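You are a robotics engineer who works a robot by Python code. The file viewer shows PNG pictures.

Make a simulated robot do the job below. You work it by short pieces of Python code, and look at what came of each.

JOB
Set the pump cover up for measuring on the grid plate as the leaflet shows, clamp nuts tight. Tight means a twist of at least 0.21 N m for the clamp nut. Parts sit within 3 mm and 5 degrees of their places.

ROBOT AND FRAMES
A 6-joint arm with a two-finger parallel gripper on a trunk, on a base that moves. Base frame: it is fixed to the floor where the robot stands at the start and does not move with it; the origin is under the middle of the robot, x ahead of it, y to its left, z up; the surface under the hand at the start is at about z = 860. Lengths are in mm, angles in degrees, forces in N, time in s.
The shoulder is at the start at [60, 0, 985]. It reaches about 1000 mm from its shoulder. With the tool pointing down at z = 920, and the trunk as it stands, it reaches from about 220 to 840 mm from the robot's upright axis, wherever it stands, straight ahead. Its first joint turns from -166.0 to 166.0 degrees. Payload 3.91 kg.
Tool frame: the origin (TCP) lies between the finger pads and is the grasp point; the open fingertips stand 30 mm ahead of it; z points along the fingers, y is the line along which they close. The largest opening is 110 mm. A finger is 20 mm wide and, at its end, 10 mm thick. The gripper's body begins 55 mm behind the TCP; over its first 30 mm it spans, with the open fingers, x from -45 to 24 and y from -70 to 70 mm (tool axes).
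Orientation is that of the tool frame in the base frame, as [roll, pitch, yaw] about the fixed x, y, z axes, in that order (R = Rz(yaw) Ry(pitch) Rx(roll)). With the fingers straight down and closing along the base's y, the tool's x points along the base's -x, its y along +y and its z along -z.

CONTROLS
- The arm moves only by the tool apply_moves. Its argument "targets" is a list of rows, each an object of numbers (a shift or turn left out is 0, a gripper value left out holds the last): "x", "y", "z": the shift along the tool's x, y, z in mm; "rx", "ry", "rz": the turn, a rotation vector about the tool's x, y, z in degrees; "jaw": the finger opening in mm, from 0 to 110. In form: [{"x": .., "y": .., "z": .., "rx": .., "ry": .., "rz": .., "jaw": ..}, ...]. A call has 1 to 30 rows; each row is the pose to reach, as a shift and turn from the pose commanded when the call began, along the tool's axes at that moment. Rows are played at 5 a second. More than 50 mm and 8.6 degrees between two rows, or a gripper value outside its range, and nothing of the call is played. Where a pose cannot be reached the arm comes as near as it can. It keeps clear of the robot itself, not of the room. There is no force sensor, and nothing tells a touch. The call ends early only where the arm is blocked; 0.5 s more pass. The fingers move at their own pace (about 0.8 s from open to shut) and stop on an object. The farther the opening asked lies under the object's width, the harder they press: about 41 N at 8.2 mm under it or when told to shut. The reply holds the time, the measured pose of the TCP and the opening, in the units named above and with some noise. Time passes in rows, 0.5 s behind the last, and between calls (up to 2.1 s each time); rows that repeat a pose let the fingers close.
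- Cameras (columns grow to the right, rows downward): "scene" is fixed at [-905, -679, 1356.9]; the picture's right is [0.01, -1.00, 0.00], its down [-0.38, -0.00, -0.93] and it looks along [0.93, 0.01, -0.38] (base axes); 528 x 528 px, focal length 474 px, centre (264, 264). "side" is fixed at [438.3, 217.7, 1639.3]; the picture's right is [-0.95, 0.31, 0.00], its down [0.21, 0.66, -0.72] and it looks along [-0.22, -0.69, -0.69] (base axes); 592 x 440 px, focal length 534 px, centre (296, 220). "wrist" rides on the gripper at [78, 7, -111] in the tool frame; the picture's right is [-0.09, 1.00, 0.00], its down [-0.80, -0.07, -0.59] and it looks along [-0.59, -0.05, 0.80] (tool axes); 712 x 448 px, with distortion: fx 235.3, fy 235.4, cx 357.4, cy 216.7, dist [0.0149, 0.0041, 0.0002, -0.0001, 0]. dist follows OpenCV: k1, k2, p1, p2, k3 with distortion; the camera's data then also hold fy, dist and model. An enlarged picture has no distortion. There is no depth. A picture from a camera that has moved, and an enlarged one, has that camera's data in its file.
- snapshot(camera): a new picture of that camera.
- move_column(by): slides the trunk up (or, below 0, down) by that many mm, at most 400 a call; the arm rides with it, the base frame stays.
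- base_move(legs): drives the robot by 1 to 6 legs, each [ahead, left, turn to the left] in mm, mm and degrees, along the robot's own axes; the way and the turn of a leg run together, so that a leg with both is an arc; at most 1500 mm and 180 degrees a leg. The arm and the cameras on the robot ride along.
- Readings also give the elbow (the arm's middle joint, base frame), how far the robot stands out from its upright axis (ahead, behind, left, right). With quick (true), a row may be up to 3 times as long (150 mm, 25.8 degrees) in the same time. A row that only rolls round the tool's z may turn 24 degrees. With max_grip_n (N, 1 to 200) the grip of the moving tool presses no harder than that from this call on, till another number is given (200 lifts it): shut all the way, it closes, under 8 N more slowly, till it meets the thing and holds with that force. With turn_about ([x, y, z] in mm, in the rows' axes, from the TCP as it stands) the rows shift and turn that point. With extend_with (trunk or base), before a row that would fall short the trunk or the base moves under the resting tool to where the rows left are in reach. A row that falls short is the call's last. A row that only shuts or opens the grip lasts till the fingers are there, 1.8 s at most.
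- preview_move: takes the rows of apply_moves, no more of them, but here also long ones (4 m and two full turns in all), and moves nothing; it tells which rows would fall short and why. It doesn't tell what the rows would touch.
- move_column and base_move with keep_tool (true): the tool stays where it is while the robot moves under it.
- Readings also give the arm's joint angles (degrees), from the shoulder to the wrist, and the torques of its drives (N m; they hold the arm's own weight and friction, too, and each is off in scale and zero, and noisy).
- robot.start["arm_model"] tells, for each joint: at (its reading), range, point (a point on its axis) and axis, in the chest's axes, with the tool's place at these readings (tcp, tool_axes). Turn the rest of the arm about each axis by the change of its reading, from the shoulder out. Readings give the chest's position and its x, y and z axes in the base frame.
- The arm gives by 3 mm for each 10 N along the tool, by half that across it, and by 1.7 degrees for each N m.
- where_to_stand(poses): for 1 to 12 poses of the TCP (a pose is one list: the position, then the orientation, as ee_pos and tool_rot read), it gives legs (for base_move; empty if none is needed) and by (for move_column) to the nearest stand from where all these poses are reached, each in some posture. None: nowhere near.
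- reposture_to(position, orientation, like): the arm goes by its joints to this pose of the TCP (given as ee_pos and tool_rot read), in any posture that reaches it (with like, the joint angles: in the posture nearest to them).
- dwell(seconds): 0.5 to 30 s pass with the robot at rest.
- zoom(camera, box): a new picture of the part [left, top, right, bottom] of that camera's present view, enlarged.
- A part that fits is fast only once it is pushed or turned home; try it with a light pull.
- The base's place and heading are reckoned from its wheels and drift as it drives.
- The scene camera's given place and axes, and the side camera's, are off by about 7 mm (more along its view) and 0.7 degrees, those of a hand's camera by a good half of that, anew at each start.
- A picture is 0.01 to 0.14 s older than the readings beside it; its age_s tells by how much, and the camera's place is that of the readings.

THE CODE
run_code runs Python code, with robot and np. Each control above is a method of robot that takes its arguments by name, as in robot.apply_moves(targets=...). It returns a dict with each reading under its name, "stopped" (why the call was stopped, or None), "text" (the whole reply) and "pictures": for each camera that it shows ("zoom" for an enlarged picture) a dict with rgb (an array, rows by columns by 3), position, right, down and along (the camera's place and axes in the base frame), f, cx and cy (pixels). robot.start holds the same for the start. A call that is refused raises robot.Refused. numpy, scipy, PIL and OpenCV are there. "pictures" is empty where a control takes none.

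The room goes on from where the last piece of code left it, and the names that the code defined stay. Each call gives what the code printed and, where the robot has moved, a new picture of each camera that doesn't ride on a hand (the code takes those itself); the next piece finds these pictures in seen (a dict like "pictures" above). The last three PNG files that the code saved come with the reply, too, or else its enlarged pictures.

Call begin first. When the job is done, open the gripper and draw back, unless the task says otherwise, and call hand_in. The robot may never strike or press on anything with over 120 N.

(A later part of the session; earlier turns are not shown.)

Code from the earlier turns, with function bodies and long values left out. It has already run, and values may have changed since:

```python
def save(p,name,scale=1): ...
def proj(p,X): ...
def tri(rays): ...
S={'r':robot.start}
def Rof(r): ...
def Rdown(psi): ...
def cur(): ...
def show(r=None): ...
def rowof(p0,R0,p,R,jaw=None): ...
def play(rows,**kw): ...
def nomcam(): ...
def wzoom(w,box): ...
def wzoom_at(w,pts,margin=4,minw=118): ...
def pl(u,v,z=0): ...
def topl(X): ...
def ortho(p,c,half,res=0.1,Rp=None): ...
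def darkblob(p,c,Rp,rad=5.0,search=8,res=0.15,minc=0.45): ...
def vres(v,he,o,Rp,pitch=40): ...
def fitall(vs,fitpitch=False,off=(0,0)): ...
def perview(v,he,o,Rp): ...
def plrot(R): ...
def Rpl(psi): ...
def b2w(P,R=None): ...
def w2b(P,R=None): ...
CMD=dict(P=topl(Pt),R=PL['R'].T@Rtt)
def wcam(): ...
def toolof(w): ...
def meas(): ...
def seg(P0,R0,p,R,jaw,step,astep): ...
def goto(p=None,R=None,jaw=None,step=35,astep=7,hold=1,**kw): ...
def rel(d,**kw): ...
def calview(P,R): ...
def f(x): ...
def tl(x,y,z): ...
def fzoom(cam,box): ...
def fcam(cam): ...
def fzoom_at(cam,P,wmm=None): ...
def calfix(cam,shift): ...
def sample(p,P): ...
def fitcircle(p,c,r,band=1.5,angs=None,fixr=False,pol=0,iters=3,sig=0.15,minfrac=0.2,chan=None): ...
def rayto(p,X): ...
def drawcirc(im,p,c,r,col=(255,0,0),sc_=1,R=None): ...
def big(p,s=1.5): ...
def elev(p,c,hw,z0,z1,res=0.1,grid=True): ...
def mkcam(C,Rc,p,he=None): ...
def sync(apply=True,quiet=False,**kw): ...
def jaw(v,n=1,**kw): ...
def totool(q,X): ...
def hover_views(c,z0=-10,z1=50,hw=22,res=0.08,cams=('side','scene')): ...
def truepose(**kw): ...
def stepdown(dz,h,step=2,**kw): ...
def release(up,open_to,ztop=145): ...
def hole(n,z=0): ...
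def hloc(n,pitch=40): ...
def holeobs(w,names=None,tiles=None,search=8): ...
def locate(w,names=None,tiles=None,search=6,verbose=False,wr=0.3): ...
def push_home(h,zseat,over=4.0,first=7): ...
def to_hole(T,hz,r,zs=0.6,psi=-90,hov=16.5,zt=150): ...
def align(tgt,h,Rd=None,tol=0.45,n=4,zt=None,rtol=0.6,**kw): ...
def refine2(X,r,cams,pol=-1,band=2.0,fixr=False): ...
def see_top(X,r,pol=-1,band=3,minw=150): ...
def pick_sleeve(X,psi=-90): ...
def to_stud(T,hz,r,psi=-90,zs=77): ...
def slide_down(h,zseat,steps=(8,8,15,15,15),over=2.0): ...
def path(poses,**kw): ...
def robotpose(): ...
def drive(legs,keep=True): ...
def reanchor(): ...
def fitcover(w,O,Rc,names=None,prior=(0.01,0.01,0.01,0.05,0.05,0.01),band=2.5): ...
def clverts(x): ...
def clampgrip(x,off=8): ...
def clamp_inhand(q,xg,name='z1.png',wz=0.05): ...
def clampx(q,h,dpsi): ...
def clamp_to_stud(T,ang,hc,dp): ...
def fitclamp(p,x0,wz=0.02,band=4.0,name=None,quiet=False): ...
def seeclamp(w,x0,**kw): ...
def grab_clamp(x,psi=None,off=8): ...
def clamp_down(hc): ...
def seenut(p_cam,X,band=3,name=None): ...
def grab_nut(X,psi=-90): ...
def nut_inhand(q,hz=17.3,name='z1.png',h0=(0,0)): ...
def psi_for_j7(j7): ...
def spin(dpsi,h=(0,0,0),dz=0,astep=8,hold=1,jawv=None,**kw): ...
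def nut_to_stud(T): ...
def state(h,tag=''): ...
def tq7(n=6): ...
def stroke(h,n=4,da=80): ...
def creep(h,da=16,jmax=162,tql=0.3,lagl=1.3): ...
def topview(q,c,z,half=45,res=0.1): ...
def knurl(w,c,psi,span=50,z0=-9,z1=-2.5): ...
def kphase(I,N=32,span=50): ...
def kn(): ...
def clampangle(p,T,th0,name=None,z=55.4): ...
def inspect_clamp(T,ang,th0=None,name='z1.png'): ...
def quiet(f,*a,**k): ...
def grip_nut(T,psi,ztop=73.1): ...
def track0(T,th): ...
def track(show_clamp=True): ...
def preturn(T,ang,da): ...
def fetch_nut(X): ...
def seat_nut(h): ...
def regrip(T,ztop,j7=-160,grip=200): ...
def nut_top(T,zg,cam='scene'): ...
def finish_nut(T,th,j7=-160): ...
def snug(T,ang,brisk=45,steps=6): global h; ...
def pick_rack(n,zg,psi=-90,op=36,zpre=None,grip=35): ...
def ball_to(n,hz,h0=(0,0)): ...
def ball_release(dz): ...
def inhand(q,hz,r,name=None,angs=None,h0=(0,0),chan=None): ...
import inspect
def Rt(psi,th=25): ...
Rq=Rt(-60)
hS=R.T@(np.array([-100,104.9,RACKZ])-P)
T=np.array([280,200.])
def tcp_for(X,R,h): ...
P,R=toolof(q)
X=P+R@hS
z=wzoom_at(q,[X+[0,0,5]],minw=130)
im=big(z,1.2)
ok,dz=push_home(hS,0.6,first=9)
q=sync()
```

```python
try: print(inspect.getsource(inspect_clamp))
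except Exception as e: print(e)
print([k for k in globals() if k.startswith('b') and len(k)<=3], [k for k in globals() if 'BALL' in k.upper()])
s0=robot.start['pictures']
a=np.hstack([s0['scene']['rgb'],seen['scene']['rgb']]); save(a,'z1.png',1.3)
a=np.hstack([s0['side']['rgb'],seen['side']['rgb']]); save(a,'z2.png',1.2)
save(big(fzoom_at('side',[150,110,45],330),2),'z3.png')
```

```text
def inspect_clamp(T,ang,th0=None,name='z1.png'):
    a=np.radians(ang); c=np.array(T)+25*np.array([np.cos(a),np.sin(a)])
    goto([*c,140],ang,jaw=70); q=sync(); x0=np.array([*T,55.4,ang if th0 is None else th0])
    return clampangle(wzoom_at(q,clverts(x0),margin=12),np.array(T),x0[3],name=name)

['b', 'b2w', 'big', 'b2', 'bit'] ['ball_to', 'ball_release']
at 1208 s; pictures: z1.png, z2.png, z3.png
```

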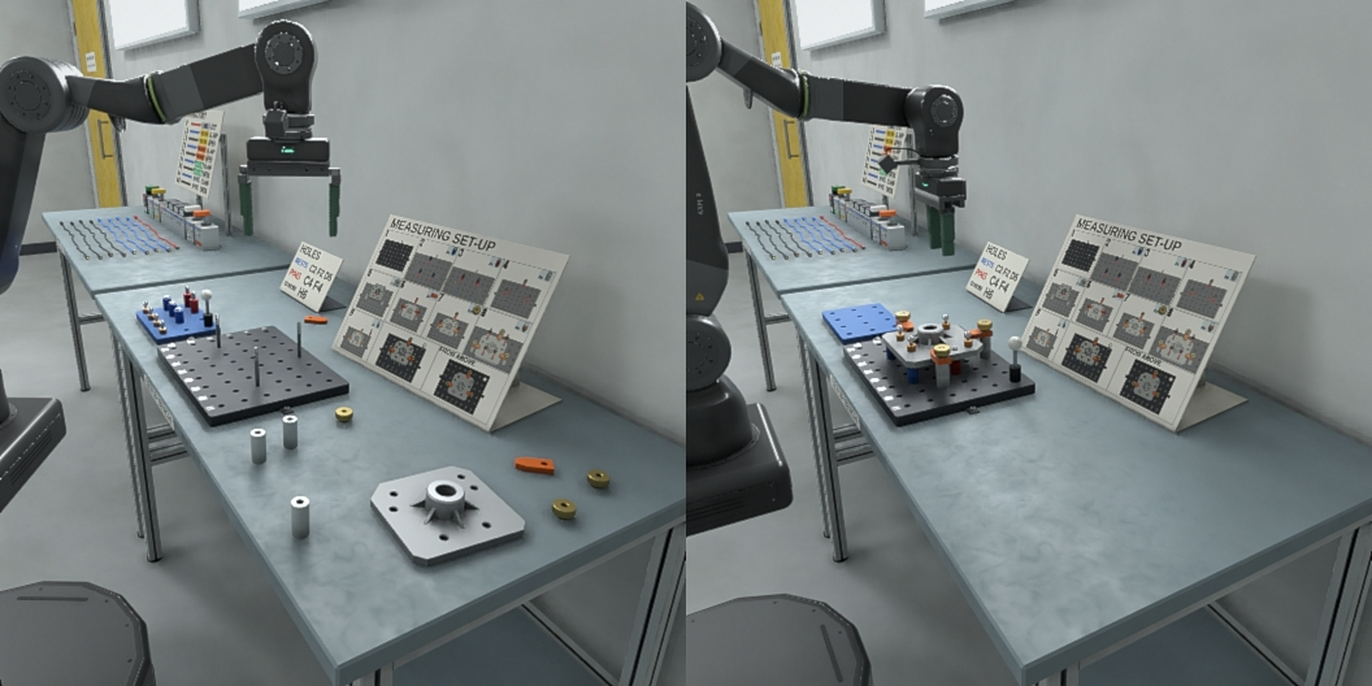

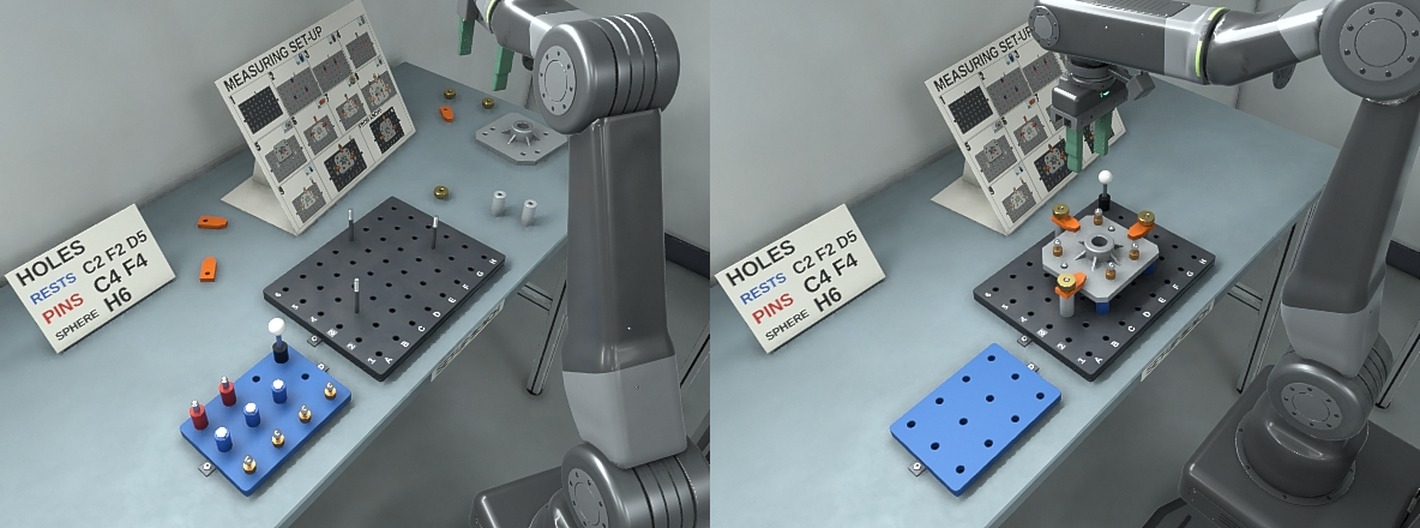

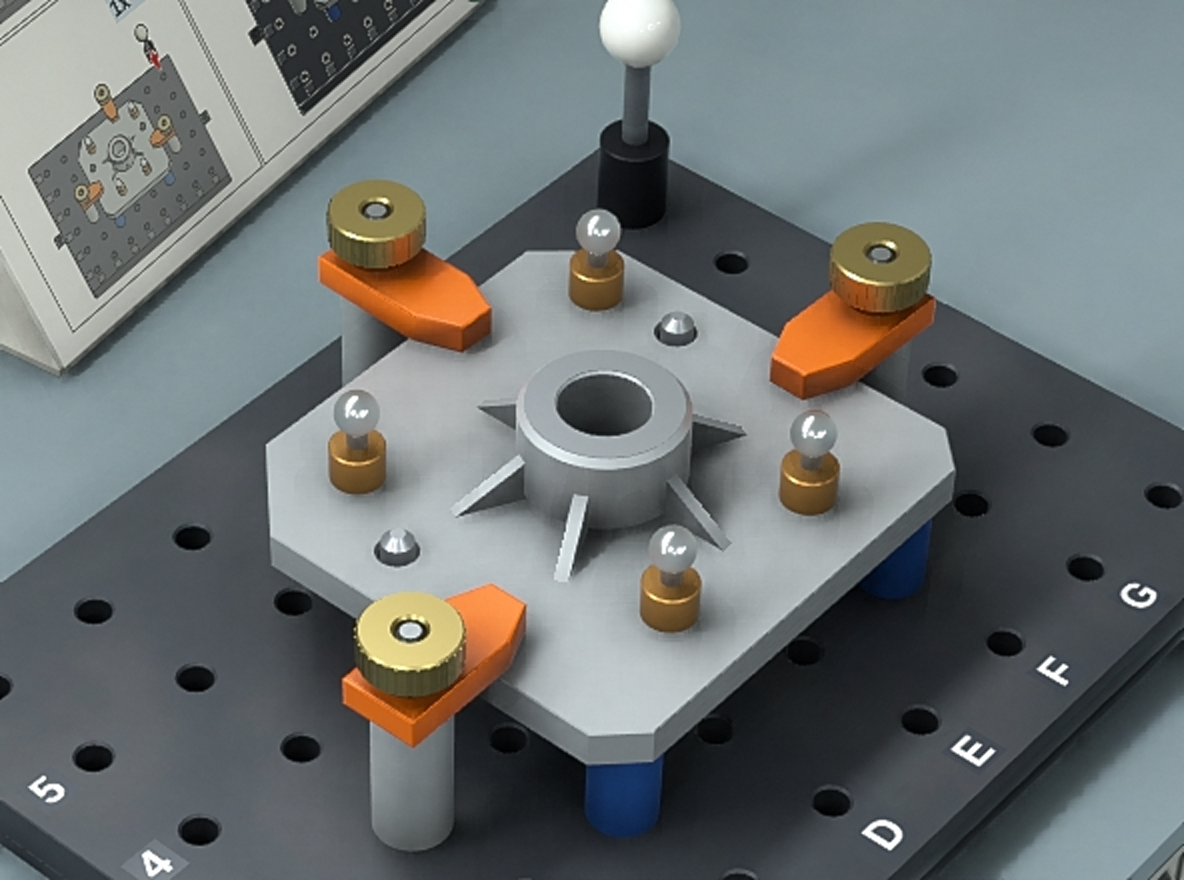

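```python
ims=[]
for T_,ang,pos in [((40,80),0,(60,120)),((240,80),-180,(220,120)),((160,200),-90,(160,235))]:
    goto([*pos,165],-90,jaw=80); q=sync(quiet=True); x0=np.array([*T_,55.4,ang])
    try: print(T_,ang,clampangle(wzoom_at(q,clverts(x0),margin=12),np.array(T_),x0[3],name='z%d.png'%(len(ims)+1)))
    except Exception as e: print('err',e)
    ims.append(1)
goto([160,200,280],-90,jaw=110); goto([130,0,320],-90)
robot.dwell(seconds=2); print(S['r']['opening'])
```

```text
clamp at [39.88 80.12] angle 1.21 n 94 inl 0.99
(40, 80) 0 [39.88 80.12 55.4   1.21]
   clamp at [240.39  79.85] angle -182.25 n 101 inl 0.92
(240, 80) -180 [ 240.39   79.85   55.4  -182.25]
   clamp at [159.73 199.8 ] angle -91.93 n 120 inl 1.00
(160, 200) -90 [159.73 199.8   55.4  -91.93]
110.1
at 1219 s; pictures: scene, side, z1.png, z2.png, z3.png
```

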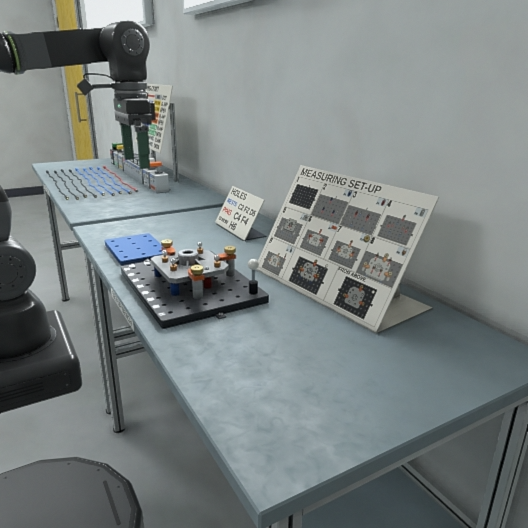

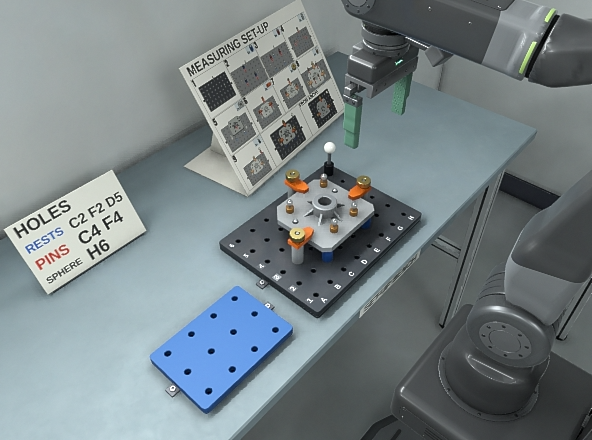

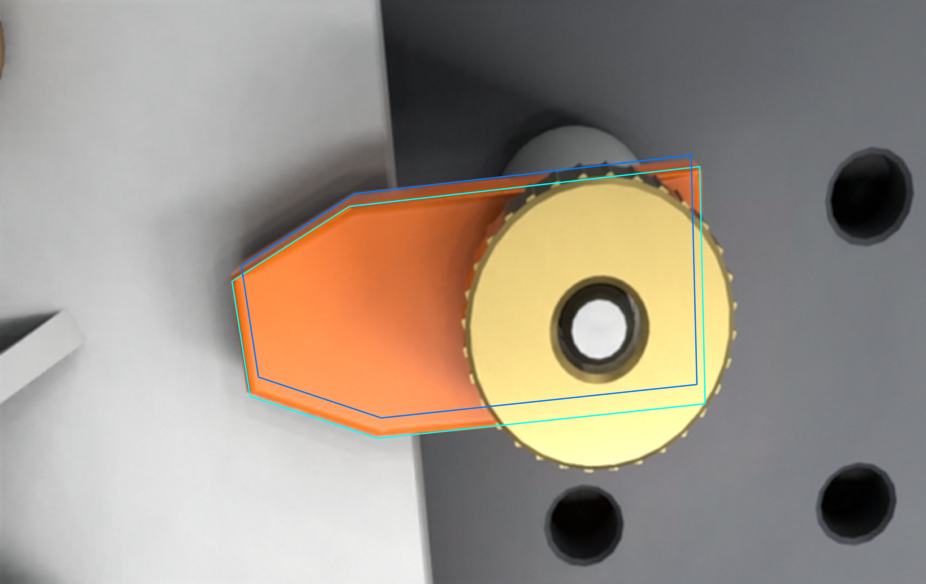

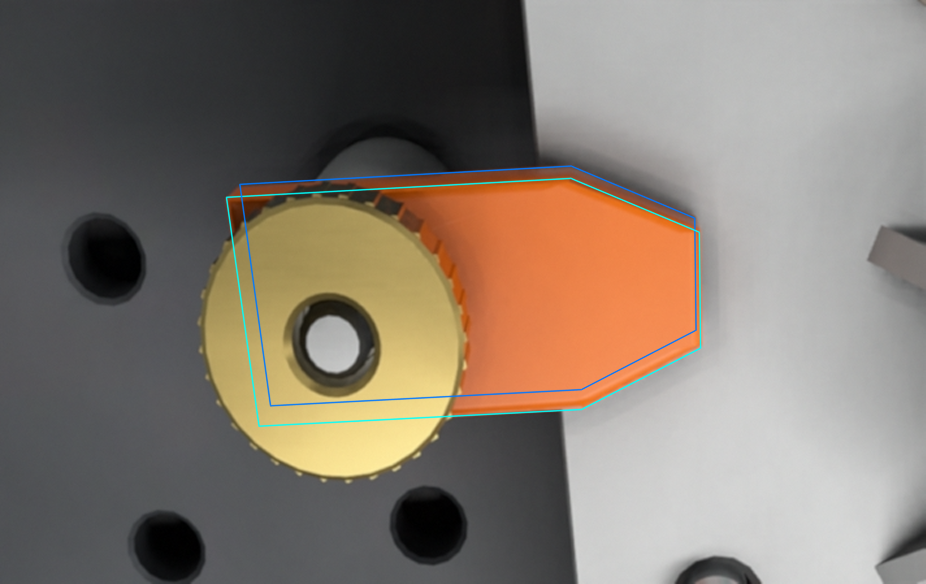

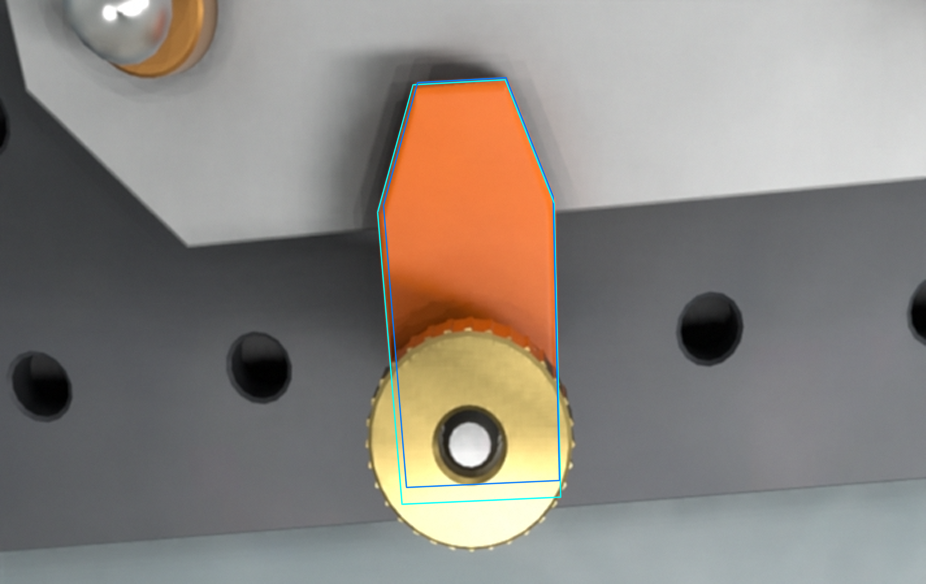

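Request:
hand_in()

```text
Handed in.
```

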